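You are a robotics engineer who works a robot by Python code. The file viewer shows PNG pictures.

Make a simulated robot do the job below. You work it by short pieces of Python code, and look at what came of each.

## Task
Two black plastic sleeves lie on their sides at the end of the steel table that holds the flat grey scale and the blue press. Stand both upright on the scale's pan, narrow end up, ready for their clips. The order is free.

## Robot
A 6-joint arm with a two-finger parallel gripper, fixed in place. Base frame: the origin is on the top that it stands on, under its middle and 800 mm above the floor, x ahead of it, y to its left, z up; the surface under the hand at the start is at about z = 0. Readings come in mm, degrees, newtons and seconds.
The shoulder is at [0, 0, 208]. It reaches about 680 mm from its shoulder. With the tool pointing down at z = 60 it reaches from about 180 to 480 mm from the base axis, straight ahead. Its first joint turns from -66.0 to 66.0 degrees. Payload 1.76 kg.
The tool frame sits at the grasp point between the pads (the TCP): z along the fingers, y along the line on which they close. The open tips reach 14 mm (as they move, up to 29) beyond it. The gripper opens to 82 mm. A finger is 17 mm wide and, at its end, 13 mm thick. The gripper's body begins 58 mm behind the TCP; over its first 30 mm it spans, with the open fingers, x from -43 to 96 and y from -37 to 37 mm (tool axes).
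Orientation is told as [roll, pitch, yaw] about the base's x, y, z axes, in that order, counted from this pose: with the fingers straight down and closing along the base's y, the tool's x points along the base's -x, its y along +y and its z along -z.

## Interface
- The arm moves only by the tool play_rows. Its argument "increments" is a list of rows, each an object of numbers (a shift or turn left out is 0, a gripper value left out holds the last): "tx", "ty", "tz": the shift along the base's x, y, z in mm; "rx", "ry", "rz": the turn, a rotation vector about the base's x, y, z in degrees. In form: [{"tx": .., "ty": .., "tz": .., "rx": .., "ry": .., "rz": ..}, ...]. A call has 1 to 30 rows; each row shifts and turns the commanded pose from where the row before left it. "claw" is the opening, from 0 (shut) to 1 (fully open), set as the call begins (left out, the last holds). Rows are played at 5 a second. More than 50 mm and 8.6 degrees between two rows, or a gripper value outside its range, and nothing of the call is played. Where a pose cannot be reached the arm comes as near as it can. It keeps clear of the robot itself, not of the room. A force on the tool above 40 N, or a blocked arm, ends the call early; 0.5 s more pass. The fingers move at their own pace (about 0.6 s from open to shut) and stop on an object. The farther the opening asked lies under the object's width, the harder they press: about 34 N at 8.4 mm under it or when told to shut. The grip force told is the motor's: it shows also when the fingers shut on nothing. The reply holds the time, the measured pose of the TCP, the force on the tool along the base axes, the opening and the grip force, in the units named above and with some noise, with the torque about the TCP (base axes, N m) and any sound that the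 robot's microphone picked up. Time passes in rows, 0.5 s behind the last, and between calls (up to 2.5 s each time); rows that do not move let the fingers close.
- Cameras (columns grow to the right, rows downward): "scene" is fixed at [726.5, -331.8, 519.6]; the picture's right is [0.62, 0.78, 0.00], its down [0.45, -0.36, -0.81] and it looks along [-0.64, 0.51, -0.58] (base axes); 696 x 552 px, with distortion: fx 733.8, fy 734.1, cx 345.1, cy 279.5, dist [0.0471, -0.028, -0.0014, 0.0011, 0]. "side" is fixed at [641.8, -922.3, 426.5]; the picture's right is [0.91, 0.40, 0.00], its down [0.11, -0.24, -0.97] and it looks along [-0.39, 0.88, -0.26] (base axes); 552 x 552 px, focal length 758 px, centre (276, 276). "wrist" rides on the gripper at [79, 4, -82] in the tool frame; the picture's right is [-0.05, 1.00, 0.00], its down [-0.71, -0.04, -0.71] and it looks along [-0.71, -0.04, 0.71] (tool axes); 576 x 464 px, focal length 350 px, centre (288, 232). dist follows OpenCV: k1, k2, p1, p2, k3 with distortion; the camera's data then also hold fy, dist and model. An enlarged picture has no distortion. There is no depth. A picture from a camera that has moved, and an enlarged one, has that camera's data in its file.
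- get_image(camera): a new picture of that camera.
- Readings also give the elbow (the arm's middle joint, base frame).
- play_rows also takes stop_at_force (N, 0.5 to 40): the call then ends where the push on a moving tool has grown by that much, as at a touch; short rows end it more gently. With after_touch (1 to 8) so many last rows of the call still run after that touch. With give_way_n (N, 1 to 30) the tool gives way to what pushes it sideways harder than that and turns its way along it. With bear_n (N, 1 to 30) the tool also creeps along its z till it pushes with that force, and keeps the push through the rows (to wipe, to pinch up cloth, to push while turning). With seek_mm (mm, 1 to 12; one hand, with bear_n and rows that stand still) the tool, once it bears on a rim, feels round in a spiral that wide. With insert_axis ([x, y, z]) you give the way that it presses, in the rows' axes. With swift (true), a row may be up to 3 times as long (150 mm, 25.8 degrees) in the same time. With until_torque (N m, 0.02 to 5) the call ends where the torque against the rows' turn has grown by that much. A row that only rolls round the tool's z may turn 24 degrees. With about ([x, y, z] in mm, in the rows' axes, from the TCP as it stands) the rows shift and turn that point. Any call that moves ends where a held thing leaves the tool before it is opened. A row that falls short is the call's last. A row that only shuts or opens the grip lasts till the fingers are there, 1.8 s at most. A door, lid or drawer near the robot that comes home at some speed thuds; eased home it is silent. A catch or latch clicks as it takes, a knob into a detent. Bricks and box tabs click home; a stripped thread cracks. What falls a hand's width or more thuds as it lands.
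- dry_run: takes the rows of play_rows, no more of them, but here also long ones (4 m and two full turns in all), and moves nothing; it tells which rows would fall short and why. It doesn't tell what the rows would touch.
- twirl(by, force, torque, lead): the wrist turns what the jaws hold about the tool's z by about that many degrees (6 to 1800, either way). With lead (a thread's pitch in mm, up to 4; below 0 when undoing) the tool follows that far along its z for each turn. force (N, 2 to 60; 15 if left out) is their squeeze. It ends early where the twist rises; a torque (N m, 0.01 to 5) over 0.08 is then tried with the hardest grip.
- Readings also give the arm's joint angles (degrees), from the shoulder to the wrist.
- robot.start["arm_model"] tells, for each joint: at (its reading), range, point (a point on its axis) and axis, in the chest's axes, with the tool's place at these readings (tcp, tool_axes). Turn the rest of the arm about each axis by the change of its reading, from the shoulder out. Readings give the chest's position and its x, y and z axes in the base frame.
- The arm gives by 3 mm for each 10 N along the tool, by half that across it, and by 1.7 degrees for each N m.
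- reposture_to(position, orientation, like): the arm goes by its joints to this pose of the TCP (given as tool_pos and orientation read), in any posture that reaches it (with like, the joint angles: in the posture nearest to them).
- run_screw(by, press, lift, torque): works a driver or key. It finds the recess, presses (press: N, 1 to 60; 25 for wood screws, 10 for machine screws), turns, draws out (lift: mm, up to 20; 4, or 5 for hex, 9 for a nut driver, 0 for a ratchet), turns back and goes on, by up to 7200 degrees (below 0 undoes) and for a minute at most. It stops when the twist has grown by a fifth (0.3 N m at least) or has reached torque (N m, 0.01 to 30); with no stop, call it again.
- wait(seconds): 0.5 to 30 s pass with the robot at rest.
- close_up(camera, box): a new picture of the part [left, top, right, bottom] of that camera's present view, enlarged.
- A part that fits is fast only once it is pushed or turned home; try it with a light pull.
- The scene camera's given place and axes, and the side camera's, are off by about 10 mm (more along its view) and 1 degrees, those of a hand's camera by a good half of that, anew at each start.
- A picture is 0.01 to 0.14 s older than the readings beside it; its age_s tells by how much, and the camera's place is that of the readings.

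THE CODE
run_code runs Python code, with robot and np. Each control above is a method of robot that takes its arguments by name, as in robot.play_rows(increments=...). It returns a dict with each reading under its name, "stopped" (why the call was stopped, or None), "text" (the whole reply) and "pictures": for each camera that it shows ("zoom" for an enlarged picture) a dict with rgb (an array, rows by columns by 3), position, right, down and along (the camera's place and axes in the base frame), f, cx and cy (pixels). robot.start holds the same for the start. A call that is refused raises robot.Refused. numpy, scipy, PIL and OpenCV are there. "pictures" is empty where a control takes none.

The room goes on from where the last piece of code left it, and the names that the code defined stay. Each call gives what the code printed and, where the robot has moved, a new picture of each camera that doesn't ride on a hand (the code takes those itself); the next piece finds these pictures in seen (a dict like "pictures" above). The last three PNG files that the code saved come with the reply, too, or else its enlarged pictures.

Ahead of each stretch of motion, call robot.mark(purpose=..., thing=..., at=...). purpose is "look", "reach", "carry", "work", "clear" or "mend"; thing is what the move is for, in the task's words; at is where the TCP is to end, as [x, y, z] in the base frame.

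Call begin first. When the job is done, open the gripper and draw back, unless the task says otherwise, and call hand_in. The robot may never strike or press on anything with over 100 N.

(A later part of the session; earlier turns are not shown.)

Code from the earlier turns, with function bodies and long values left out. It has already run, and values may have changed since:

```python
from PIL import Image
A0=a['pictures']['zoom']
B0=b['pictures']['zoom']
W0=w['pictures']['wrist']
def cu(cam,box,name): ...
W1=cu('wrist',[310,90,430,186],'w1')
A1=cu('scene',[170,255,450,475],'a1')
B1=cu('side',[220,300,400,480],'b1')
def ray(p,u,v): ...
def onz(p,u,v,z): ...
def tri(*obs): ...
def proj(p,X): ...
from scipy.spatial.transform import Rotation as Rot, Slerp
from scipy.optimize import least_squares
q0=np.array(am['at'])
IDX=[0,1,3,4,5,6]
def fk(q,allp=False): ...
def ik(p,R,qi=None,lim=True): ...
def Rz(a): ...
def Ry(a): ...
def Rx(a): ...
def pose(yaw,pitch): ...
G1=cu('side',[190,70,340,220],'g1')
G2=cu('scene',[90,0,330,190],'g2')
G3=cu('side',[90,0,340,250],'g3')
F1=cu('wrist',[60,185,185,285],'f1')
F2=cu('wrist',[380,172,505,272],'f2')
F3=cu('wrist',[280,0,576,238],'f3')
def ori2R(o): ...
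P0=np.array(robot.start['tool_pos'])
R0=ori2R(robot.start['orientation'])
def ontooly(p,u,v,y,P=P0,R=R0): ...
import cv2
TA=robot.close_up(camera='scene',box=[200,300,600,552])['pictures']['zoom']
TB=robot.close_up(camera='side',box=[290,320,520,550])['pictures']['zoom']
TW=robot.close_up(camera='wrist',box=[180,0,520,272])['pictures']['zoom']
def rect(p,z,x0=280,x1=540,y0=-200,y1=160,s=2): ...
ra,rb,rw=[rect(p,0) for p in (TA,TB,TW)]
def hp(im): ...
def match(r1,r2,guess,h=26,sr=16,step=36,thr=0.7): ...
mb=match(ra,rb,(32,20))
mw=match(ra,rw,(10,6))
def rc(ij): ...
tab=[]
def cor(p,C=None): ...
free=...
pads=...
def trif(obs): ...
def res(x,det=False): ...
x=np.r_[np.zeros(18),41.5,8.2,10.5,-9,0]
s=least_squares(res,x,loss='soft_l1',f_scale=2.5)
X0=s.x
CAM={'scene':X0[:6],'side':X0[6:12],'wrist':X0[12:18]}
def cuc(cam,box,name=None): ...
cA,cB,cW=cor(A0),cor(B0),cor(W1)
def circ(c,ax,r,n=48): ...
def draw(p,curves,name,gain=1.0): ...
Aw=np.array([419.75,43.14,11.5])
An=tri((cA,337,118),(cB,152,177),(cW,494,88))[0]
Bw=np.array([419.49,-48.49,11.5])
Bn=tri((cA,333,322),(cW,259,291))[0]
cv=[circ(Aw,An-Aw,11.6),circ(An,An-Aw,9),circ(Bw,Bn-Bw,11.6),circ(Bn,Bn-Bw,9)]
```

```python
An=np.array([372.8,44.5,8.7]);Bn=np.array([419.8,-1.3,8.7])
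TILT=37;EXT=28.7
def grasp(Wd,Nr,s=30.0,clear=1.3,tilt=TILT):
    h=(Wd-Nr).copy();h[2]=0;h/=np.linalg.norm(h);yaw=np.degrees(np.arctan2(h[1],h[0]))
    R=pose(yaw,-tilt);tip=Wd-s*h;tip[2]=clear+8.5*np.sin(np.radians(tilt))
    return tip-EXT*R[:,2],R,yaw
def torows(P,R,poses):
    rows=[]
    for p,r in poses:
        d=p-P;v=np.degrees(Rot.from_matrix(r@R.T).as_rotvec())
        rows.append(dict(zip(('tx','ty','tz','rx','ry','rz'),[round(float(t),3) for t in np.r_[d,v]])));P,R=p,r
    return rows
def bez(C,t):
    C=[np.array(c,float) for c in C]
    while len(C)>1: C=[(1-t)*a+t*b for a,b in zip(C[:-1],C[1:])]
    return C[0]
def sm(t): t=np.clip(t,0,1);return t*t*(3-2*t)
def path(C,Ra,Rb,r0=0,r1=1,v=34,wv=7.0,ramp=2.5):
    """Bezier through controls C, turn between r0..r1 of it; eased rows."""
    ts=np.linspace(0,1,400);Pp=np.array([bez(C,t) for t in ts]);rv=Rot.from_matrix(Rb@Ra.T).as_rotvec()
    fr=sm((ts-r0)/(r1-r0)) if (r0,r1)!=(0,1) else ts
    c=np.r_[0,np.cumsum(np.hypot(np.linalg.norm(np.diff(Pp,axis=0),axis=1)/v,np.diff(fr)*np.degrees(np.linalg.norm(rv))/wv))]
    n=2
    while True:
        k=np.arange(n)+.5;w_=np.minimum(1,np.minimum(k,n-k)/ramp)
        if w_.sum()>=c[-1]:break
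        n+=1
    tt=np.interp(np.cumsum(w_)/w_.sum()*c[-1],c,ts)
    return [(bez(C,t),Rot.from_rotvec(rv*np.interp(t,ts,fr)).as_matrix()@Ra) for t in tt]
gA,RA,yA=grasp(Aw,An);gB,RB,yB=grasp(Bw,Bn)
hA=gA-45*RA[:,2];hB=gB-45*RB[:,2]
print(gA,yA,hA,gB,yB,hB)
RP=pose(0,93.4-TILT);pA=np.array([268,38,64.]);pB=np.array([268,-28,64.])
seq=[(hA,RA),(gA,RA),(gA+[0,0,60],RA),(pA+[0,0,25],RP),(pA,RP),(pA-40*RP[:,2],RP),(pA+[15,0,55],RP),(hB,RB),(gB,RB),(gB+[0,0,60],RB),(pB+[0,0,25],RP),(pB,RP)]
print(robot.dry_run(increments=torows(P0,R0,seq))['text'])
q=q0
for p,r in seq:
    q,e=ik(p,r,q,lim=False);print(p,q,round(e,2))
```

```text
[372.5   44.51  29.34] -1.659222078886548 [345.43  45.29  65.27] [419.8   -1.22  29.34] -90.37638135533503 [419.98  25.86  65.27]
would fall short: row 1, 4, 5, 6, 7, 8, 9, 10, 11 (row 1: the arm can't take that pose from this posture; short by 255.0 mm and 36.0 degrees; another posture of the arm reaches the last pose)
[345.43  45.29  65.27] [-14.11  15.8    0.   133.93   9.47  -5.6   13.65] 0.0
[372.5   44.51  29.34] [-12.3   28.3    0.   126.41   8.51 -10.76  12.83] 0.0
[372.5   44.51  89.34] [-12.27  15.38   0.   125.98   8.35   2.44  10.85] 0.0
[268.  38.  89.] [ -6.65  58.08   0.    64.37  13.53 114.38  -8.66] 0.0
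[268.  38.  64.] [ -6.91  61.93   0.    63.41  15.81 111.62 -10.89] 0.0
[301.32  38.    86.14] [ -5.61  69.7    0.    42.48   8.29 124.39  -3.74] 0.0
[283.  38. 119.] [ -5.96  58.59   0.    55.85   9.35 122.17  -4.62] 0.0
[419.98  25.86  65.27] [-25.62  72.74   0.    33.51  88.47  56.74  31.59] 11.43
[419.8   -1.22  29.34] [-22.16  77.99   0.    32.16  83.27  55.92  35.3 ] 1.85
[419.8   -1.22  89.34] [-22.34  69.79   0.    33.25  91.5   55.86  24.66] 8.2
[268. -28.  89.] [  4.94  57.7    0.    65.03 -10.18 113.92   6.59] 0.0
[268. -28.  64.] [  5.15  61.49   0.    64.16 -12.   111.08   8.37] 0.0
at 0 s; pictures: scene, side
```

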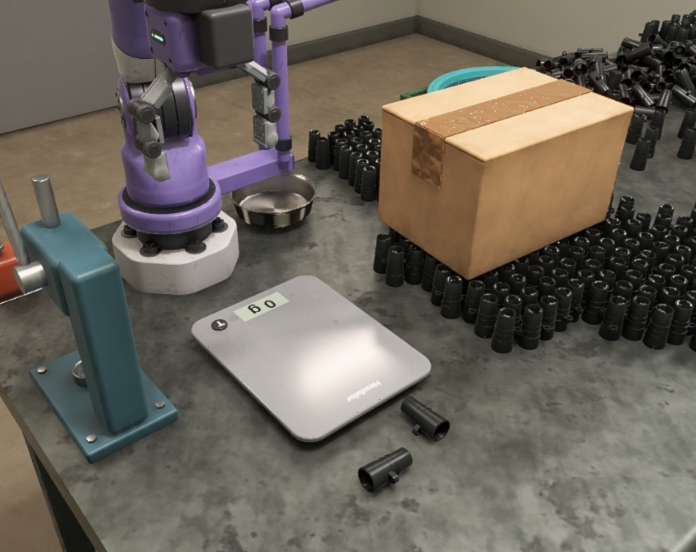

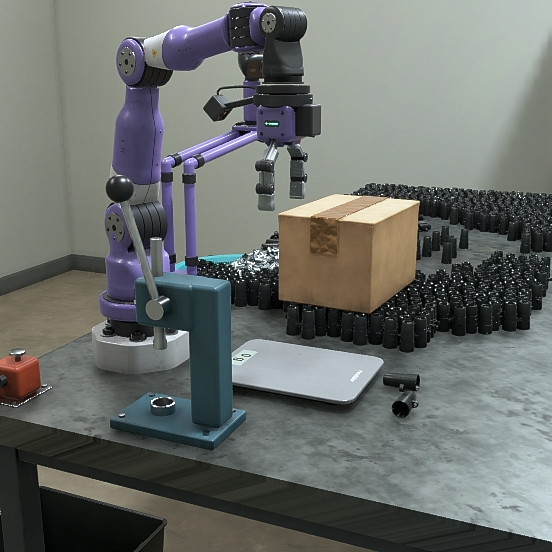

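```python
for t in (28,30,32,33,34,35,36):
    g,R,_=grasp(Bw,Bn,tilt=t)
    print('B',t,[ (ik(p,R,np.array([-18,62,0,58,56,55,59.]),lim=False)[0][IDX].round(0)) for p in (g,g+[0,8,35])])
for t in (30,33,35,37,40):
    for x in (240,250,260,270,280):
        for y in (38,-28):
            yaw=np.degrees(np.arctan2(y,x))
            q,e=ik(np.array([x,y,62.]),pose(yaw,93.4-t),np.array([0,60,0,65,0,110,0.]),lim=False)
            print('place',t,x,y,q[IDX].round(1),round(e,1))
pp=path([P0,P0+[40,90,-60],hA+[-10,0,60],hA],R0,RA)
q=q0
for p,r in pp:
    q,e=ik(p,r,q);print(p,q,round(e,2))
print(robot.dry_run(increments=torows(P0,R0,pp))['text'])
```

```text
B 28 [array([-17.,  63.,  56.,  56.,  57.,  59.]), array([-19.,  64.,  47.,  70.,  62.,  44.])]
B 30 [array([-18.,  65.,  53.,  61.,  57.,  55.]), array([-20.,  70.,  36.,  82.,  62.,  33.])]
B 32 [array([-20.,  68.,  49.,  66.,  57.,  51.]), array([-21.,  71.,  35.,  84.,  60.,  32.])]
B 33 [array([-20.,  70.,  46.,  69.,  57.,  48.]), array([-22.,  71.,  35.,  85.,  59.,  31.])]
B 34 [array([-21.,  72.,  43.,  73.,  57.,  45.]), array([-22.,  72.,  34.,  86.,  59.,  31.])]
B 35 [array([-21.,  75.,  37.,  78.,  57.,  40.]), array([-22.,  72.,  34.,  87.,  58.,  31.])]
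B 36 [array([-22.,  78.,  32.,  82.,  57.,  36.]), array([-23.,  73.,  34.,  87.,  57.,  30.])]
place 30 240 38 [ -9.   61.3  70.4   0.  111.7  -0. ] 0.0
place 30 240 -28 [  6.7  61.   71.1   0.  111.3  -0. ] 0.0
place 30 250 38 [ -8.6  63.8  65.5   0.  114.2  -0. ] 0.0
place 30 250 -28 [  6.4  63.4  66.1   0.  113.8  -0. ] 0.0
place 30 260 38 [ -8.3  66.4  60.    0.  116.9   0. ] 0.0
place 30 260 -28 [  6.1  66.1  60.8   0.  116.6   0. ] 0.0
place 30 270 38 [ -8.   69.4  54.    0.  120.    0. ] 0.0
place 30 270 -28 [  5.9  69.   54.8   0.  119.6   0. ] 0.0
place 30 280 38 [ -7.7  73.   46.9   0.  123.5   0. ] 0.0
place 30 280 -28 [  5.7  72.5  47.8   0.  123.1   0. ] 0.0
place 33 240 38 [ -9.   58.7  73.2   0.  108.5  -0. ] 0.0
place 33 240 -28 [  6.7  58.4  73.9   0.  108.1  -0. ] 0.0
place 33 250 38 [ -8.6  61.1  68.5   0.  110.9  -0. ] 0.0
place 33 250 -28 [  6.4  60.7  69.1   0.  110.5  -0. ] 0.0
place 33 260 38 [ -8.3  63.6  63.4   0.  113.4   0. ] 0.0
place 33 260 -28 [  6.1  63.3  64.    0.  113.1   0. ] 0.0
place 33 270 38 [ -8.   66.4  57.7   0.  116.3   0. ] 0.0
place 33 270 -28 [  5.9  66.1  58.4   0.  115.9   0. ] 0.0
place 33 280 38 [ -7.7  69.7  51.2   0.  119.5   0. ] 0.0
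place 33 280 -28 [  5.7  69.2  52.1   0.  119.1   0. ] 0.0
place 35 240 38 [ -9.   57.   75.1   0.  106.3  -0. ] 0.0
place 35 240 -28 [  6.7  56.7  75.7   0.  106.   -0. ] 0.0
place 35 250 38 [ -8.6  59.3  70.5   0.  108.6  -0. ] 0.0
place 35 250 -28 [  6.4  59.   71.1   0.  108.3  -0. ] 0.0
place 35 260 38 [ -8.3  61.7  65.5   0.  111.1  -0. ] 0.0
place 35 260 -28 [  6.1  61.4  66.2   0.  110.8  -0. ] 0.0
place 35 270 38 [ -8.   64.5  60.1   0.  113.9   0. ] 0.0
place 35 270 -28 [  5.9  64.1  60.8   0.  113.5   0. ] 0.0
place 35 280 38 [ -7.7  67.5  54.    0.  116.9   0. ] 0.0
place 35 280 -28 [  5.7  67.1  54.8   0.  116.5   0. ] 0.0
place 37 240 38 [ -9.   55.2  77.    0.  104.2  -0. ] 0.0
place 37 240 -28 [  6.7  54.9  77.6   0.  103.9  -0. ] 0.0
place 37 250 38 [ -8.6  57.5  72.5   0.  106.4  -0. ] 0.0
place 37 250 -28 [  6.4  57.2  73.1   0.  106.1  -0. ] 0.0
place 37 260 38 [ -8.3  59.9  67.7   0.  108.8  -0. ] 0.0
place 37 260 -28 [  6.1  59.6  68.3   0.  108.5  -0. ] 0.0
place 37 270 38 [ -8.   62.5  62.5   0.  111.4   0. ] 0.0
place 37 270 -28 [  5.9  62.2  63.1   0.  111.1   0. ] 0.0
place 37 280 38 [ -7.7  65.4  56.7   0.  114.3   0. ] 0.0
place 37 280 -28 [  5.7  65.1  57.4   0.  113.9   0. ] 0.0
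place 40 240 38 [ -9.   52.6  79.8   0.  100.9  -0. ] 0.0
place 40 240 -28 [  6.7  52.4  80.4   0.  100.7  -0. ] 0.0
place 40 250 38 [ -8.6  54.8  75.5   0.  103.1  -0. ] 0.0
place 40 250 -28 [  6.4  54.5  76.1   0.  102.8  -0. ] 0.0
place 40 260 38 [ -8.3  57.1  70.9   0.  105.3  -0. ] 0.0
place 40 260 -28 [  6.1  56.8  71.5   0.  105.1  -0. ] 0.0
place 40 270 38 [ -8.   59.6  66.    0.  107.8  -0. ] 0.0
place 40 270 -28 [  5.9  59.3  66.6   0.  107.5  -0. ] 0.0
place 40 280 38 [ -7.7  62.4  60.6   0.  110.5   0. ] 0.0
place 40 280 -28 [  5.7  62.1  61.2   0.  110.1   0. ] 0.0
[273.6  -80.04 279.81] [ 15.39   2.65   0.    84.51   5.99  92.32 -21.34] 0.0
[279.2  -67.6  270.71] [ 19.23   2.73   0.    86.53 -29.39  88.31  10.28] 0.0
[288.22 -48.   254.2 ] [11.36 -0.25  0.   93.84 -6.82 81.06 -4.33] 0.0
[296.81 -29.95 236.14] [ 6.96 -1.42  0.   99.52 -3.34 73.4  -3.31] 0.0
[304.93 -13.53 216.7 ] [  3.02  -1.94   0.   104.98  -1.09  65.25  -1.46] 0.0
[312.56   1.16 196.06] [ -0.57  -1.8    0.   110.22   0.72  56.57   0.59] 0.0
[319.67  14.   174.44] [ -3.82  -0.95   0.   115.22   2.29  47.35   2.7 ] 0.0
[326.24  24.91 152.04] [ -6.71   0.71   0.   119.92   3.73  37.56   4.84] 0.0
[332.22  33.73 129.12] [ -9.23   3.25   0.   124.28   5.11  27.16   7.01] 0.0
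[337.58  40.27 105.99] [-11.37   6.78   0.   128.2    6.53  16.09   9.26] 0.0
[342.25  44.24  83.06] [-13.09  11.36   0.   131.62   8.06   4.32  11.62] 0.0
[344.69  45.22  69.65] [-13.89  14.63   0.   133.39   9.1   -3.08  13.13] 0.0
[345.43  45.29  65.27] [-14.11  15.8    0.   133.93   9.47  -5.6   13.65] 0.0
would fall short: row 2, 3, 4, 5, 6, 7, 8, 9, 10, 11, 12, 13 (row 2: the arm can't take that pose from this posture; short by 6.0 mm and 1.0 degrees; another posture of the arm reaches the last pose)
at 0 s; pictures: scene, side
```

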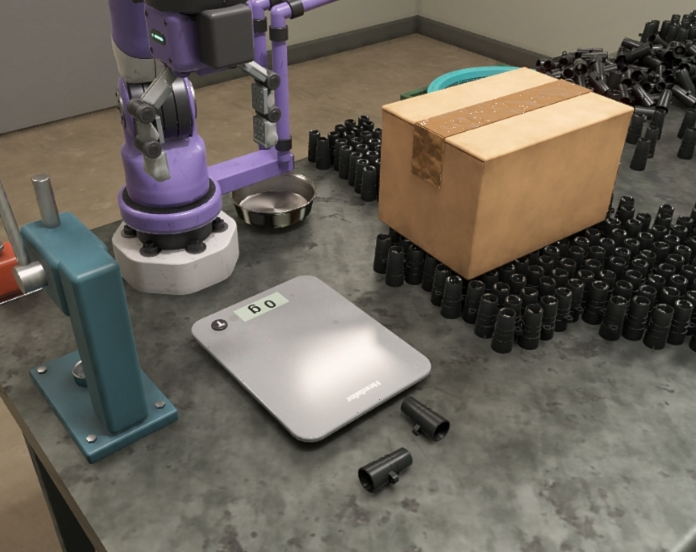

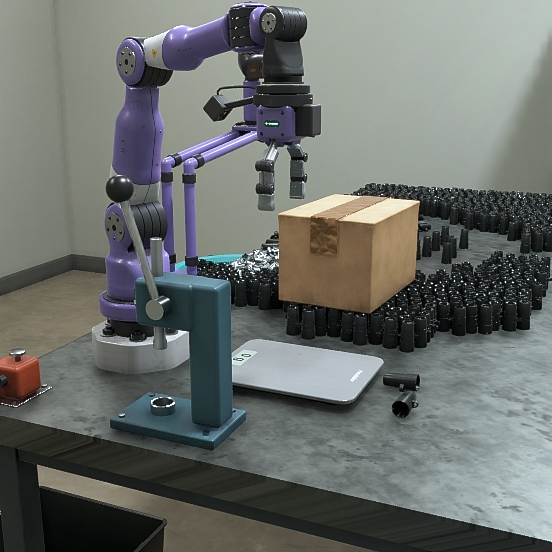

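```python
def detJ(q):
    p,R=fk(q);J=[]
    for i in IDX:
        q2=q.copy();q2[i]+=.01;p2,R2=fk(q2)
        J.append(np.r_[(p2-p)/200,Rot.from_matrix(R2@R.T).as_rotvec()]/np.radians(.01))
    return np.linalg.det(np.array(J))
def orth(R): return Rot.from_matrix(R).as_matrix()
def timed(fn,v=34,wv=7.2,ramp=2.5,jv=11,N=240):
    """fn(t)->(p,R[,q]); eased rows"""
    ts=np.linspace(0,1,N);S=[fn(t) for t in ts]
    dc=[]
    for a_,b_ in zip(S[:-1],S[1:]):
        c=max(np.linalg.norm(b_[0]-a_[0])/v,np.degrees(Rot.from_matrix(b_[1]@a_[1].T).magnitude())/wv)
        if len(a_)>2 and len(b_)>2:c=max(c,np.abs(b_[2]-a_[2]).max()/jv)
        dc.append(c)
    c=np.r_[0,np.cumsum(dc)];n=2
    while True:
        k=np.arange(n)+.5;w_=np.minimum(1,np.minimum(k,n-k)/ramp)
        if w_.sum()>=c[-1]:break
        n+=1
    return [fn(t) for t in np.interp(np.cumsum(w_)/w_.sum()*c[-1],c,ts)]
def fq(q): p,R=fk(q);return p,orth(R),q
def show(pp):
    for s_ in pp: print(s_[0].round(0),s_[1][:,2],s_[2][IDX].round(0),round(detJ(s_[2]),2))
def rows_of(P,R,pp): return torows(P,R,[s_[:2] for s_ in pp])
TA_=38
gA,RA,yA=grasp(Aw,An,tilt=TA_);hA=gA-42*RA[:,2]
qhA=ik(hA,RA,np.array([-14,16,0,134,9,-6,13.]))[0]
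def f1(t):
    q=q0+(qhA-q0)*t
    q[0]=q0[0]+(qhA[0]-q0[0])*(1-(1-t)**1.6)
    q[1]=q0[1]+(qhA[1]-q0[1])*t**2.5
    q[4]=q0[4]+(qhA[4]-q0[4])*sm((t-.25)/.75)
    return fq(q)
pp=timed(f1);show(pp)
rows=rows_of(P0,R0,pp)
print(robot.dry_run(increments=rows)['text'])
```

```text
[276. -82. 279.] [ 0.01 -0.   -1.  ] [ 17.   3.  84.   0.  92. -17.] 0.07
[288. -73. 269.] [ 0.06 -0.01 -1.  ] [ 14.   3.  87.   0.  87. -15.] -0.08
[308. -56. 251.] [ 0.13 -0.02 -0.99] [ 10.   3.  91.   0.  79. -13.] -0.36
[325. -37. 233.] [ 0.2  -0.02 -0.98] [  6.   3.  95.   0.  70. -10.] -0.64
[340. -17. 214.] [ 0.27 -0.02 -0.96] [  3.   4. 100.   0.  61.  -7.] -0.92
[352.   3. 193.] [ 0.34 -0.01 -0.94] [ -1.   5. 105.   1.  51.  -4.] -1.19
[361.  18. 171.] [ 0.4  -0.01 -0.92] [ -5.   6. 110.   3.  41.  -1.] -1.4
[365.  30. 149.] [ 0.46 -0.01 -0.89] [ -8.   7. 115.   5.  31.   2.] -1.52
[366.  38. 126.] [ 0.51 -0.02 -0.86] [-10.   9. 120.   7.  20.   5.] -1.56
[363.  43. 104.] [ 0.56 -0.03 -0.83] [-12.  11. 125.   8.  10.   8.] -1.51
[355.  45.  81.] [ 0.59 -0.03 -0.8 ] [-14.  14. 130.  10.   0.  12.] -1.37
[349.  45.  67.] [ 0.61 -0.02 -0.79] [-14.  16. 133.  10.  -6.  13.] -1.26
[346.  45.  62.] [ 0.62 -0.02 -0.79] [-14.  17. 134.  10.  -8.  14.] -1.21
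every row is in reach
at 0 s; pictures: scene, side
```

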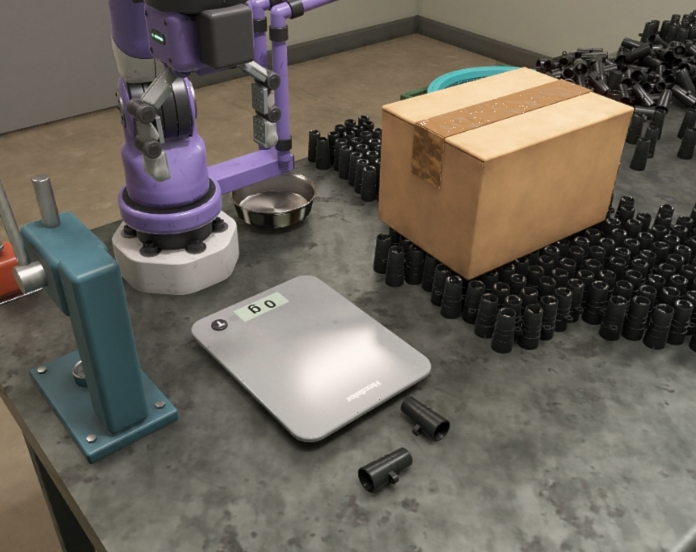

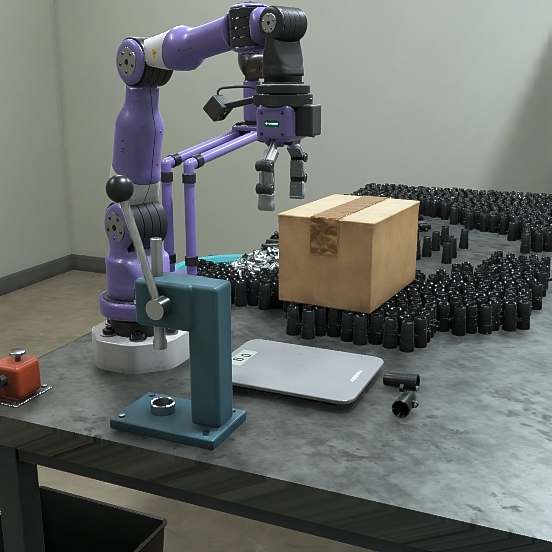

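```python
QP=np.array([0,60,0,65,0,110,0.]);QB=np.array([-18,62,0,58,56,55,59.])
def placepose(x,y,z,pitch): return np.array([x,y,z],float),pose(np.degrees(np.arctan2(y,x)),pitch)
qgA=ik(gA,RA,qhA)[0]
pA,RPA=placepose(262,42,62,93.4-TA_);qpA=ik(pA+[0,0,12],RPA,QP)[0]
def f2(t):
    q=bez([qgA,qgA+[0,-22,0,0,0,15,0],qpA+[0,-16,0,4,0,-4,0],qpA],t)
    q[4]=qgA[4]+(qpA[4]-qgA[4])*sm(t/.6);q[6]=qgA[6]+(qpA[6]-qgA[6])*sm(t/.6);q[0]=qgA[0]+(qpA[0]-qgA[0])*sm(t/.6)
    return fq(q)
p2=timed(f2);show(p2)
seq=pp[1::2]+[(gA,RA)]+p2[::2]+[(pA,RPA)]
print(len(seq),robot.dry_run(increments=rows_of(P0,R0,seq))['text'])
TB_=33
gB,RB,yB=grasp(Bw,Bn,tilt=TB_);qgB=ik(gB,RB,QB)[0]
pB,RPB=placepose(254,-26,62,93.4-TB_);qpB=ik(pB+[0,0,12],RPB,QP)[0]
def f3(t):
    q=bez([qgB,qgB+[0,-20,0,10,0,0,0],qpB+[0,-20,0,4,0,-15,0],qpB],t)
    for i in (0,4,6): q[i]=qgB[i]+(qpB[i]-qgB[i])*sm(t/.7)
    return fq(q)
p3=timed(f3);show(p3)
seq=pp[1:6:2]+[fq(pp[5][2]+(p3[4][2]-pp[5][2])*t) for t in (.33,.66,1)]+[(gB+[0,3,25],RB),(gB,RB)]+p3[::2]+[(pB+[0,0,12],RPB),(pB,RPB)]
print(len(seq),robot.dry_run(increments=rows_of(P0,R0,seq))['text'])
```

```text
[374.  45.  36.] [ 0.62 -0.02 -0.78] [-13.  27. 127.   9. -12.  13.] -1.45
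[377.  46.  53.] [ 0.61 -0.01 -0.79] [-12.  24. 126.   8.  -6.  12.] -1.53
[377.  49.  65.] [ 0.54 -0.01 -0.84] [-12.  22. 122.   7.   5.  10.] -1.69
[373.  51.  67.] [ 0.44 -0.   -0.9 ] [-11.  22. 117.   5.  15.   8.] -1.81
[366.  53.  68.] [ 0.33  0.   -0.94] [-11.  23. 112.   4.  25.   5.] -1.85
[358.  54.  68.] [ 0.22  0.   -0.98] [-10.  24. 108.   2.  35.   4.] -1.81
[348.  54.  69.] [ 0.1   0.   -0.99] [-10.  27. 103.   1.  44.   2.] -1.69
[338.  54.  70.] [-0.01 -0.01 -1.  ] [-9. 29. 99.  1. 53.  1.] -1.51
[328.  52.  72.] [-0.13 -0.02 -0.99] [-9. 32. 94.  0. 62.  0.] -1.27
[317.  51.  75.] [-0.25 -0.04 -0.97] [-9. 35. 90.  0. 70. -0.] -0.98
[307.  49.  78.] [-0.37 -0.06 -0.93] [-9. 38. 86.  0. 78. -0.] -0.67
[296.  48.  82.] [-0.48 -0.08 -0.88] [-9. 41. 81.  0. 86. -0.] -0.34
[287.  46.  85.] [-0.58 -0.09 -0.81] [-9. 45. 77.  0. 94. -0.] -0.03
[278.  45.  87.] [-0.67 -0.11 -0.73] [ -9.  49.  74.   0. 101.  -0.] 0.26
[270.  43.  84.] [-0.75 -0.12 -0.65] [ -9.  53.  70.   0. 107.  -0.] 0.5
[264.  42.  78.] [-0.8  -0.13 -0.59] [ -9.  56.  68.   0. 109.  -0.] 0.59
[262.  42.  74.] [-0.81 -0.13 -0.57] [ -9.  58.  68.   0. 110.  -0.] 0.61
17 every row is in reach
[421.  -3.  36.] [ 0.   -0.54 -0.84] [-20.  68.  47.  69.  57.  48.] -0.46
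[426.  -3.  52.] [ 0.02 -0.51 -0.86] [-19.  65.  49.  66.  58.  46.] -0.52
[431.  -5.  62.] [ 0.03 -0.45 -0.89] [-17.  61.  51.  61.  60.  43.] -0.57
[434.  -7.  66.] [ 0.03 -0.4  -0.91] [-15.  59.  53.  56.  61.  39.] -0.61
[434.  -9.  69.] [ 0.03 -0.35 -0.94] [-13.  57.  54.  51.  63.  35.] -0.63
[434. -11.  71.] [ 0.01 -0.31 -0.95] [-11.  56.  55.  45.  65.  32.] -0.65
[431. -13.  72.] [-0.01 -0.26 -0.97] [-9. 55. 56. 40. 67. 28.] -0.66
[428. -15.  73.] [-0.03 -0.21 -0.98] [-7. 53. 57. 35. 69. 25.] -0.66
[422. -17.  74.] [-0.06 -0.17 -0.98] [-6. 52. 59. 30. 71. 21.] -0.64
[416. -20.  75.] [-0.09 -0.13 -0.99] [-4. 51. 60. 25. 73. 18.] -0.61
[407. -22.  76.] [-0.13 -0.09 -0.99] [-2. 51. 61. 21. 75. 14.] -0.57
[398. -24.  77.] [-0.18 -0.06 -0.98] [-0. 50. 62. 16. 78. 11.] -0.52
[386. -27.  79.] [-0.23 -0.03 -0.97] [ 2. 49. 63. 11. 81.  8.] -0.44
[372. -30.  80.] [-0.29  0.   -0.96] [ 3. 49. 64.  7. 84.  5.] -0.35
[356. -32.  82.] [-0.36  0.03 -0.93] [ 5. 49. 65.  3. 87.  2.] -0.22
[337. -34.  83.] [-0.45  0.05 -0.89] [ 6. 49. 66.  0. 92.  0.] -0.06
[315. -32.  85.] [-0.56  0.06 -0.83] [ 6. 50. 67.  0. 97. -0.] 0.13
[296. -30.  85.] [-0.65  0.07 -0.76] [  6.  51.  68.   0. 101.  -0.] 0.31
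[279. -29.  84.] [-0.74  0.08 -0.67] [  6.  53.  69.   0. 106.  -0.] 0.47
[264. -27.  80.] [-0.81  0.08 -0.58] [  6.  57.  68.   0. 110.  -0.] 0.62
[257. -26.  76.] [-0.85  0.09 -0.51] [  6.  59.  68.   0. 112.  -0.] 0.7
[254. -26.  74.] [-0.86  0.09 -0.49] [  6.  60.  68.   0. 113.  -0.] 0.72
21 every row is in reach
at 0 s; pictures: scene, side
```

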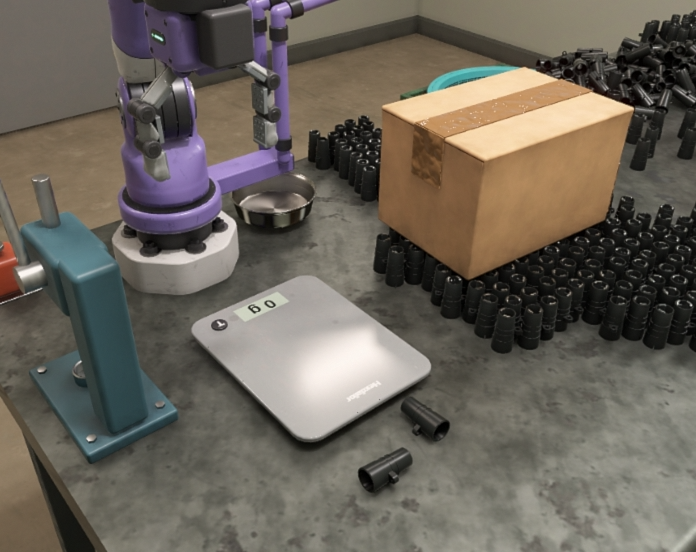

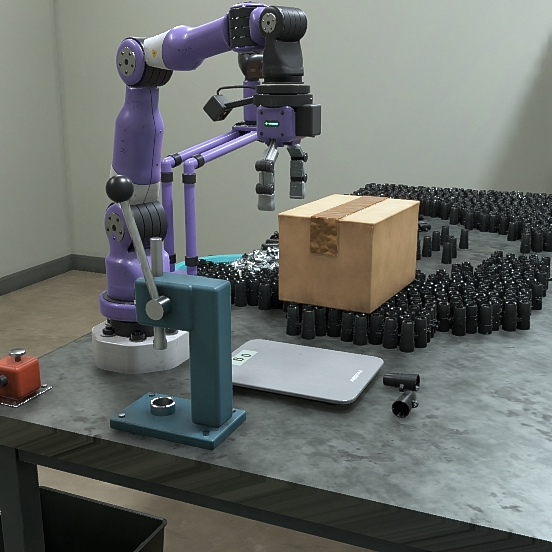

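```python
robot.mark(purpose='reach',thing='black plastic sleeve next to the scale',at=[round(float(v),1) for v in gA])
r=robot.play_rows(increments=rows,claw=0.5);print(r['text']);print(list(r['pictures']))
CP,CR=hA.copy(),RA.copy()
def meas(r): return np.array(r['tool_pos']),ori2R(r['orientation'])
P1,R1=meas(r)
W2=robot.get_image(camera='wrist')['pictures']['wrist'];W2['cam']='wrist'
cv=[circ(Aw,An-Aw,11.5),circ(An,An-Aw,8.8),circ(Bw,Bn-Bw,11.5),circ(Bn,Bn-Bw,8.8)]
def padc(P,R,op,ext):
    out=[]
    for sy in(-1,1):
        c=np.array([[-8.4,sy*op/2,ext],[8.4,sy*op/2,ext],[8.4,sy*op/2,ext-22],[-8.4,sy*op/2,ext-22],[-8.4,sy*op/2,ext]])
        out.append(np.concatenate([np.linspace(a_,b_,10) for a_,b_ in zip(c[:-1],c[1:])])@R.T+P)
    return out
pc=padc(P1,R1,r['opening'],26)
draw(W2,cv+pc,'dw',1.3)
A2=cuc('scene',[340,320,500,447]);draw(A2,cv+pc,'da',1.3)
B2=cuc('side',[330,300,440,410]);draw(B2,cv+pc,'db',1.3)
```

```text
t: 3.0
tool_pos: [347.3, 44.7, 62.4]
orientation: [-0.2, -38.0, -1.8]
force: [0.4, -0.6, 0.1]
ft_torque: [0.0, 0.04, -0.01]
opening: 40.4
finger_force: 0.0
joint angles: [-14.3, 16.8, 0.0, 134.2, 10.0, -7.7, 14.2]
elbow: [87.1, 24.0, 420.4]
joints allow a turn about the tool's z of: [150.0, -180.0]
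chest position: [-0.5, 1.2, 208.9]
chest axes: [[1.0, 0.0, 0.0], [0.0, 1.0, 0.0], [0.0, 0.0, 1.0]]
[]
at 3 s; pictures: scene, side, dw.png, da.png, db.png
```

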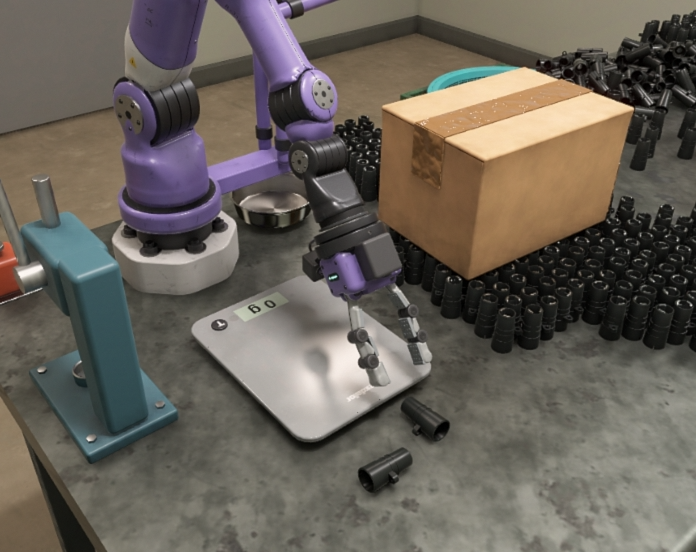

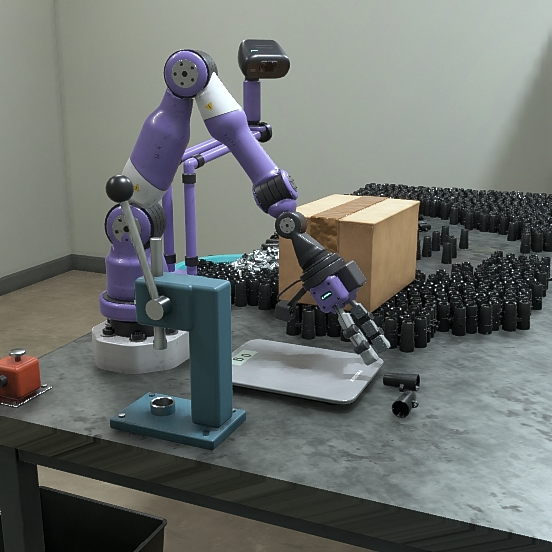

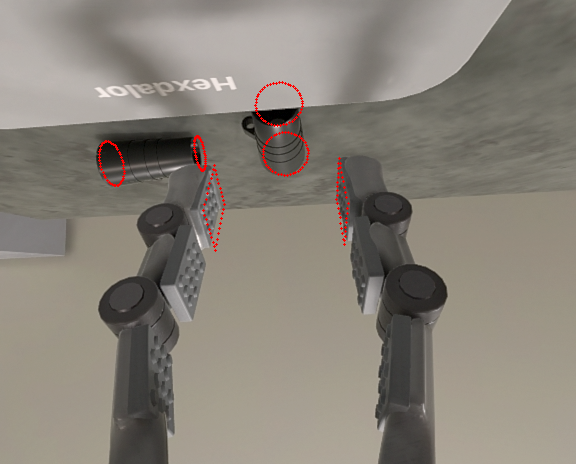

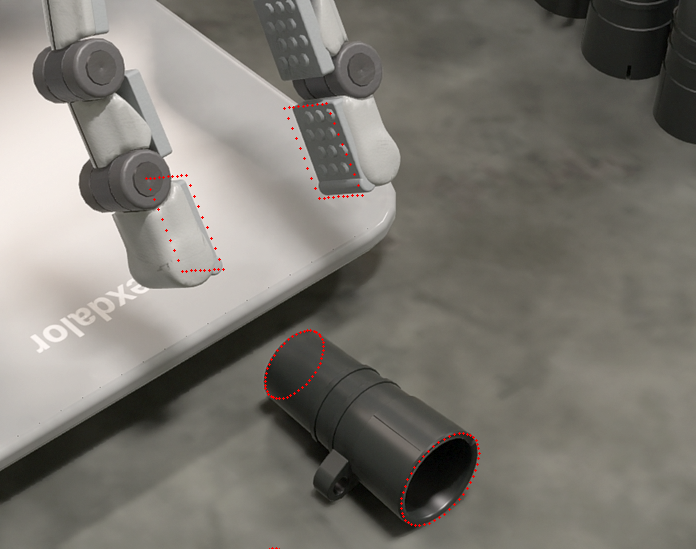

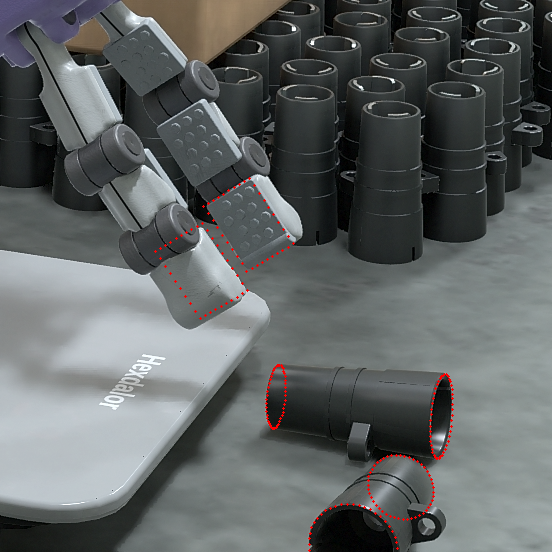

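```python
EXT=27.8
gA,RA,yA=grasp(Aw,An,tilt=TA_);gA=gA+[-0.5,0.2,0];print(gA)
def line(Pa,Pb,R,fr): return [(Pa+(Pb-Pa)*f_,R) for f_ in fr]
r=robot.play_rows(increments=torows(CP,CR,line(CP,gA,RA,[.2,.5,.78,.93,1])));CP=gA.copy()
print(r['text'])
if r['stopped'] is None and np.linalg.norm(r['force'])<4:
    r=robot.play_rows(increments=[{}],claw=0.16);print(r['text'])
P1,R1=meas(r)
pc=padc(P1,R1,r['opening'],27.8)
W3=cuc('wrist',[170,90,390,267]);draw(W3,cv[:2],'dw',1.5)
A3=cuc('scene',[365,360,475,447]);draw(A3,cv[:2],'da',1.5)
B3=cuc('side',[355,335,435,415]);draw(B3,cv[:2],'db',1.5)
```

```text
[372.15  44.7   28.44]
t: 4.5
tool_pos: [372.4, 42.9, 29.1]
orientation: [-0.1, -37.9, -1.8]
force: [0.2, 0.8, -0.2]
ft_torque: [-0.01, -0.03, -0.02]
opening: 40.4
finger_force: 0.0
joint angles: [-12.6, 28.4, 0.0, 127.1, 9.1, -12.3, 13.4]
elbow: [127.9, 31.0, 397.6]
joints allow a turn about the tool's z of: [160.0, -180.0]
chest position: [-0.5, 1.2, 208.9]
chest axes: [[1.0, 0.0, 0.0], [0.0, 1.0, 0.0], [0.0, 0.0, 1.0]]
t: 5.8
tool_pos: [372.4, 43.0, 29.2]
orientation: [0.0, -37.9, -1.7]
force: [-0.4, -0.1, 0.0]
mean force: [-0.09, 0.06, 0.08]
ft_torque: [0.01, 0.01, -0.02]
opening: 19.8
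finger_force: 20.5
joint angles: [-12.6, 28.4, 0.0, 127.2, 9.1, -12.4, 13.4]
elbow: [127.9, 31.0, 397.6]
joints allow a turn about the tool's z of: [160.0, -180.0]
chest position: [-0.5, 1.2, 208.9]
chest axes: [[1.0, 0.0, 0.0], [0.0, 1.0, 0.0], [0.0, 0.0, 1.0]]
at 6 s; pictures: scene, side, dw.png, da.png, db.png
```

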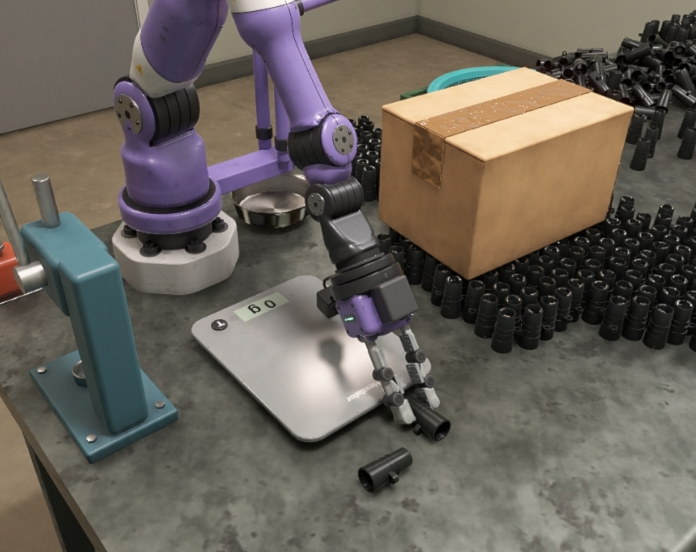

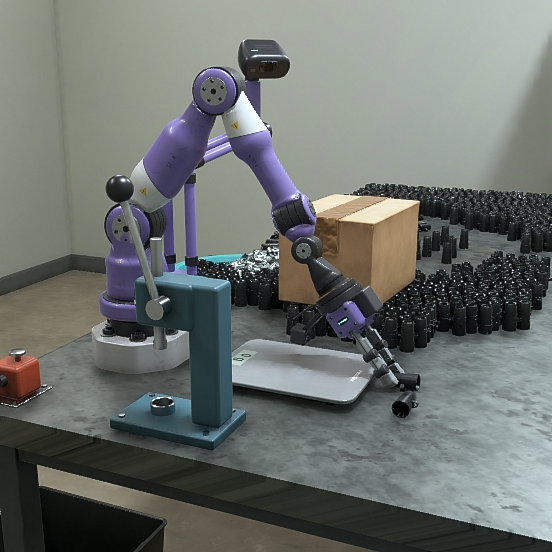

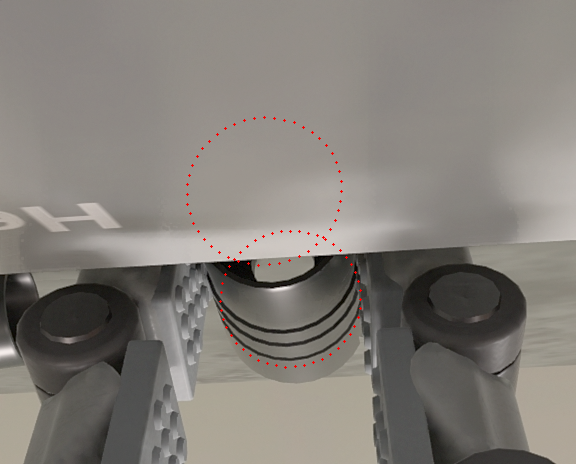

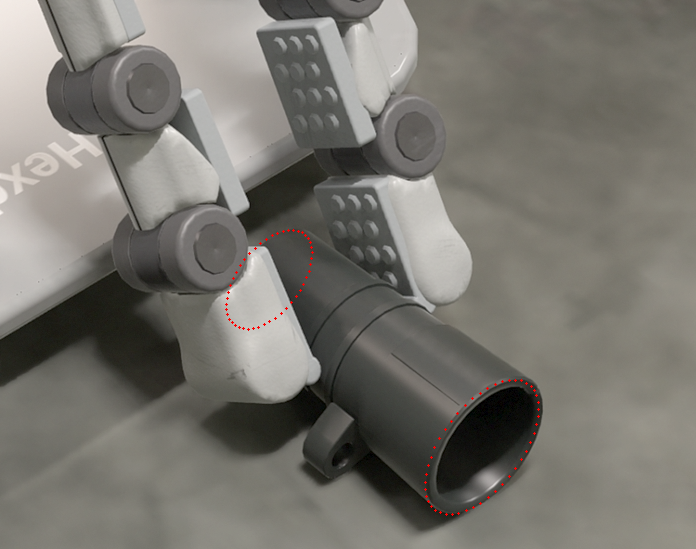

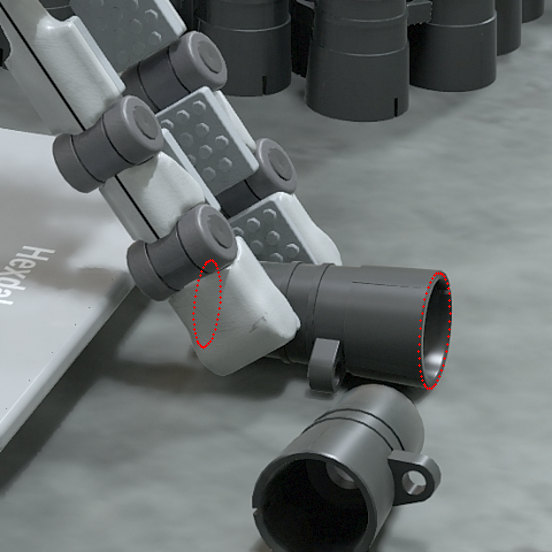

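```python
ZP=18.4
def intool(X,P,R): return R.T@(X-P)
wT=intool(Aw+[0,0.3,0],P1,R1);nT=intool(An+[0,-0.6,0],P1,R1);print(wT,nT,np.degrees(np.arctan2((nT-wT)[0],-(nT-wT)[2])))
def lowest(p,R,wT,nT):
    c=np.r_[circ(wT,nT-wT,11.5),circ(nT,nT-wT,8.8)]@R.T+p;i=c[:,2].argmin();return c[i]
BODY=np.array([[88.5,4,-82],[103,4,-98],[-45,0,-70],[-45,0,-104],[8.5,0,28],[-8.5,0,28]])
def show2(pp,wT,nT):
    for s_ in pp: print(s_[0].round(0),s_[2][IDX].round(0),round(detJ(s_[2]),2),'sleeve low',lowest(s_[0],s_[1],wT,nT).round(0),'body',(BODY@s_[1].T+s_[0])[:,2].min().round(0))
pA,RPA=placepose(260,43,0,93.4-TA_);pA[2]=ZP-(RPA@wT)[2];print(pA,pA+RPA@wT)
qpA=ik(pA+[0,0,10],RPA,QP)[0];qgA=ik(gA,RA,qhA)[0]
def f2(t):
    q=bez([qgA,qgA+[0,-26,0,-5,0,22,0],qpA+[0,-22,0,4,0,-2,0],qpA],t)
    for i in (0,4,6): q[i]=qgA[i]+(qpA[i]-qgA[i])*sm(t/.6)
    return fq(q)
p2=timed(f2);show2(p2,wT,nT)
rows=rows_of(CP,CR,p2);print(len(rows),robot.dry_run(increments=rows)['text'])
```

```text
[-26.46   1.84  43.03] [12.3   0.91 16.41] 55.51346729769832
[260.    43.    64.62] [239.58  41.49  18.4 ]
[374.  45.  35.] [-13.  28. 127.   9. -12.  13.] -1.46 sleeve low [375.  46.   5.] body 7.0
[380.  47.  53.] [-12.  24. 126.   9.  -7.  13.] -1.53 sleeve low [381.  47.  24.] body 26.0
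[385.  50.  76.] [-12.  20. 122.   7.   3.  11.] -1.68 sleeve low [432.  50.  45.] body 48.0
[383.  53.  87.] [-11.  19. 117.   6.  13.   9.] -1.78 sleeve low [427.  54.  52.] body 58.0
[377.  55.  92.] [-11.  19. 113.   4.  24.   6.] -1.82 sleeve low [417.  58.  53.] body 63.0
[369.  57.  95.] [-10.  20. 108.   3.  34.   4.] -1.77 sleeve low [404.  60.  51.] body 66.0
[360.  57.  97.] [-10.  22. 104.   2.  43.   3.] -1.66 sleeve low [389.  62.  49.] body 68.0
[349.  57.  98.] [-10.  24. 100.   1.  52.   1.] -1.48 sleeve low [373.  61.  48.] body 70.0
[338.  56. 100.] [-10.  26.  95.   0.  60.   1.] -1.26 sleeve low [356.  60.  47.] body 71.0
[327.  54. 101.] [-9. 29. 91.  0. 69.  0.] -1.0 sleeve low [338.  58.  46.] body 72.0
[316.  52. 103.] [-9. 32. 87.  0. 76. -0.] -0.72 sleeve low [321.  55.  47.] body 73.0
[305.  50. 104.] [-9. 35. 84.  0. 84. -0.] -0.42 sleeve low [303.  52.  48.] body 75.0
[295.  49. 105.] [-9. 39. 80.  0. 91. -0.] -0.14 sleeve low [287.  49.  49.] body 76.0
[286.  47. 104.] [-9. 43. 76.  0. 97. -0.] 0.13 sleeve low [271.  46.  50.] body 76.0
[277.  46. 100.] [ -9.  47.  73.   0. 103.  -0.] 0.36 sleeve low [256.  42.  48.] body 74.0
[268.  44.  91.] [ -9.  52.  70.   0. 107.  -0.] 0.53 sleeve low [242.  40.  42.] body 67.0
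[262.  43.  80.] [ -9.  56.  69.   0. 109.  -0.] 0.59 sleeve low [236.  33.  33.] body 57.0
[260.  43.  75.] [ -9.  57.  69.   0. 109.  -0.] 0.6 sleeve low [241.  30.  28.] body 52.0
18 every row is in reach
at 6 s; pictures: scene, side
```

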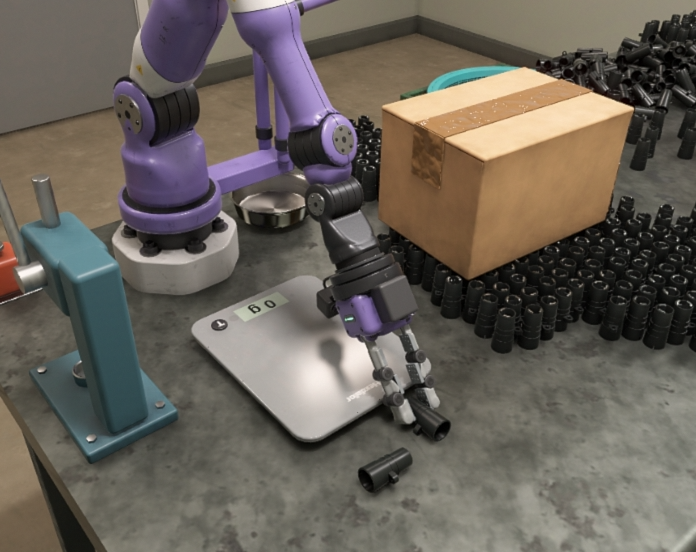

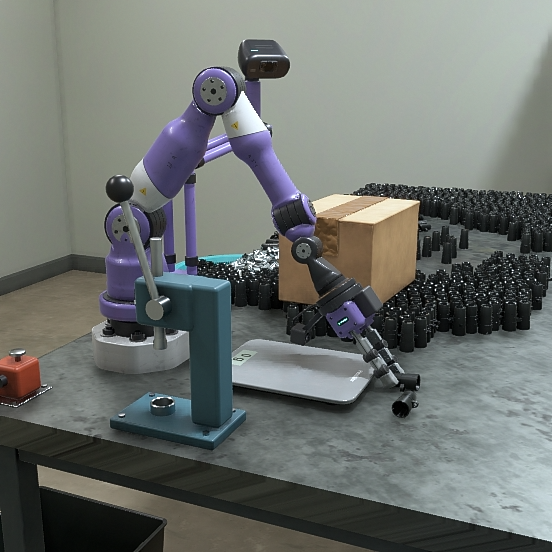

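```python
robot.mark(purpose='carry',thing="first black plastic sleeve, upright onto the scale's pan",at=[round(float(v),1) for v in pA])
r=robot.play_rows(increments=rows);print(r['text']);CP,CR=p2[-1][0],p2[-1][1]
P1,R1=meas(r)
def held(P,R,wT,nT): return [c@R.T+P for c in (circ(wT,nT-wT,11.5),circ(nT,nT-wT,8.8))]
def around(cam,X,hw):
    p=robot.get_image(camera=cam)['pictures'][cam];p['cam']=cam;u,v=proj(cor(p),X);H,W_=p['rgb'].shape[:2];hh=hw*H/W_
    return cuc(cam,[u-hw,v-hh,u+hw,v+hh])
hv=held(P1,R1,wT,nT);c=P1+R1@(wT+nT)/2
W4=around('wrist',c,110);draw(W4,hv,'dw',1.5)
A4=around('scene',c,55);draw(A4,hv,'da',1.5)
B4=around('side',c,42);draw(B4,hv,'db',1.5)
```

```text
t: 9.9
tool_pos: [260.6, 43.7, 75.0]
orientation: [-0.2, 55.1, 9.5]
force: [-0.4, 0.2, -0.8]
ft_torque: [0.01, -0.01, 0.01]
opening: 19.8
finger_force: 19.9
joint angles: [-9.5, 57.1, 0.0, 69.1, -0.2, 108.9, 0.2]
elbow: [205.0, 35.1, 313.6]
joints allow a turn about the tool's z of: [170.0, -170.0]
chest position: [-0.5, 1.2, 208.9]
chest axes: [[1.0, 0.0, 0.0], [0.0, 1.0, 0.0], [0.0, 0.0, 1.0]]
at 10 s; pictures: scene, side, dw.png, da.png, db.png
```

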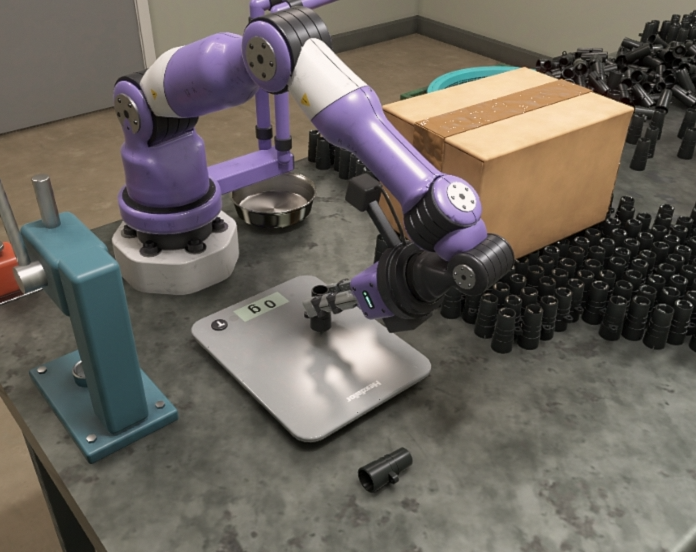

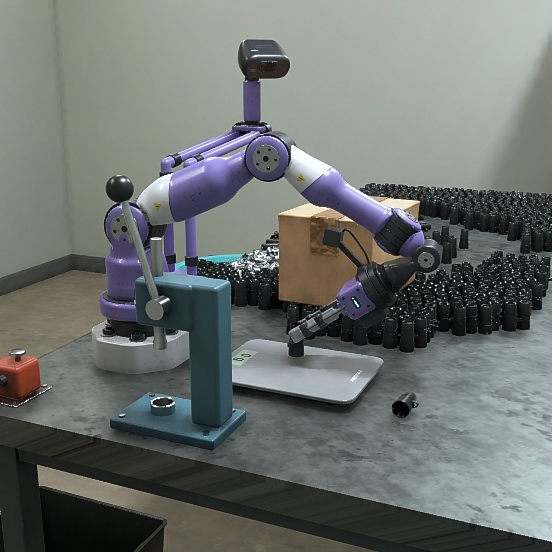

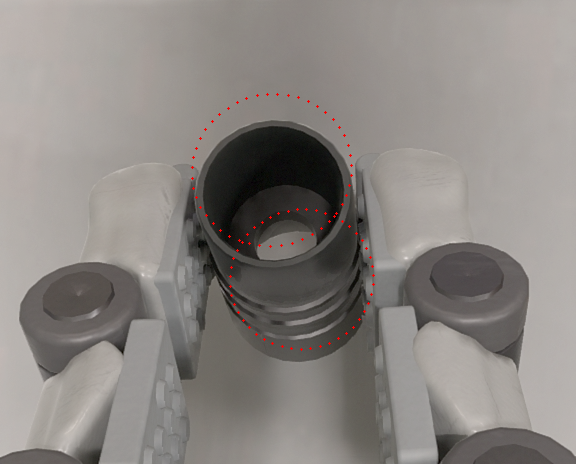

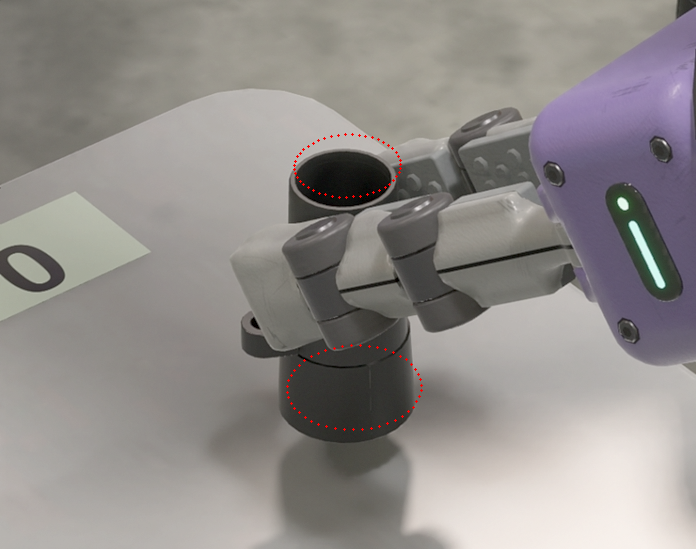

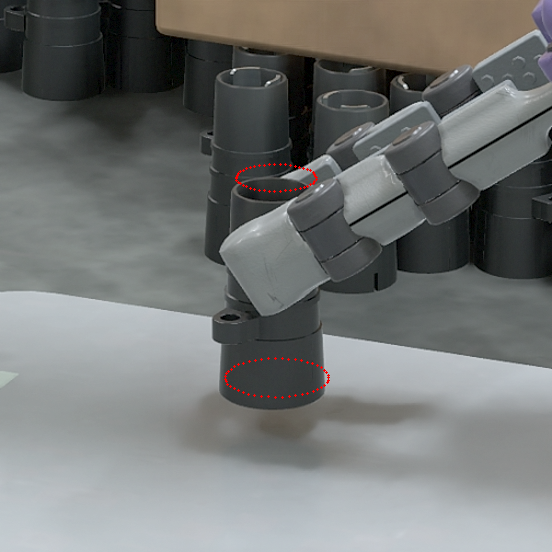

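```python
r=robot.play_rows(increments=[{'tz':-d} for d in (2.5,2.5,1.5,.8,.7,.7,.7,.7,.7,.7)],stop_at_force=2.0);print(r['text'])
P1,R1=meas(r)
hv=held(P1,R1,wT,nT);c=P1+R1@(wT+nT)/2
A4=around('scene',c+[-25,-10,0],75);draw(A4,[],'da',1.3)
B4=around('side',c,42);draw(B4,[],'db',1.5)
```

```text
t: 11.8
tool_pos: [259.3, 43.7, 65.6]
orientation: [-0.1, 55.1, 9.5]
force: [0.0, 0.4, 0.6]
ft_torque: [-0.02, 0.04, -0.01]
opening: 19.8
finger_force: 20.6
joint angles: [-9.4, 58.3, 0.0, 68.8, -0.4, 108.0, 0.3]
elbow: [205.7, 34.3, 309.1]
joints allow a turn about the tool's z of: [170.0, -170.0]
chest position: [-0.5, 1.2, 208.9]
chest axes: [[1.0, 0.0, 0.0], [0.0, 1.0, 0.0], [0.0, 0.0, 1.0]]
stopped in row 7: the force on the tool changed by as much as was asked; the commanded pose now lies on the row's line, as far along as the tool got
at 12 s; pictures: scene, side, da.png, db.png
```

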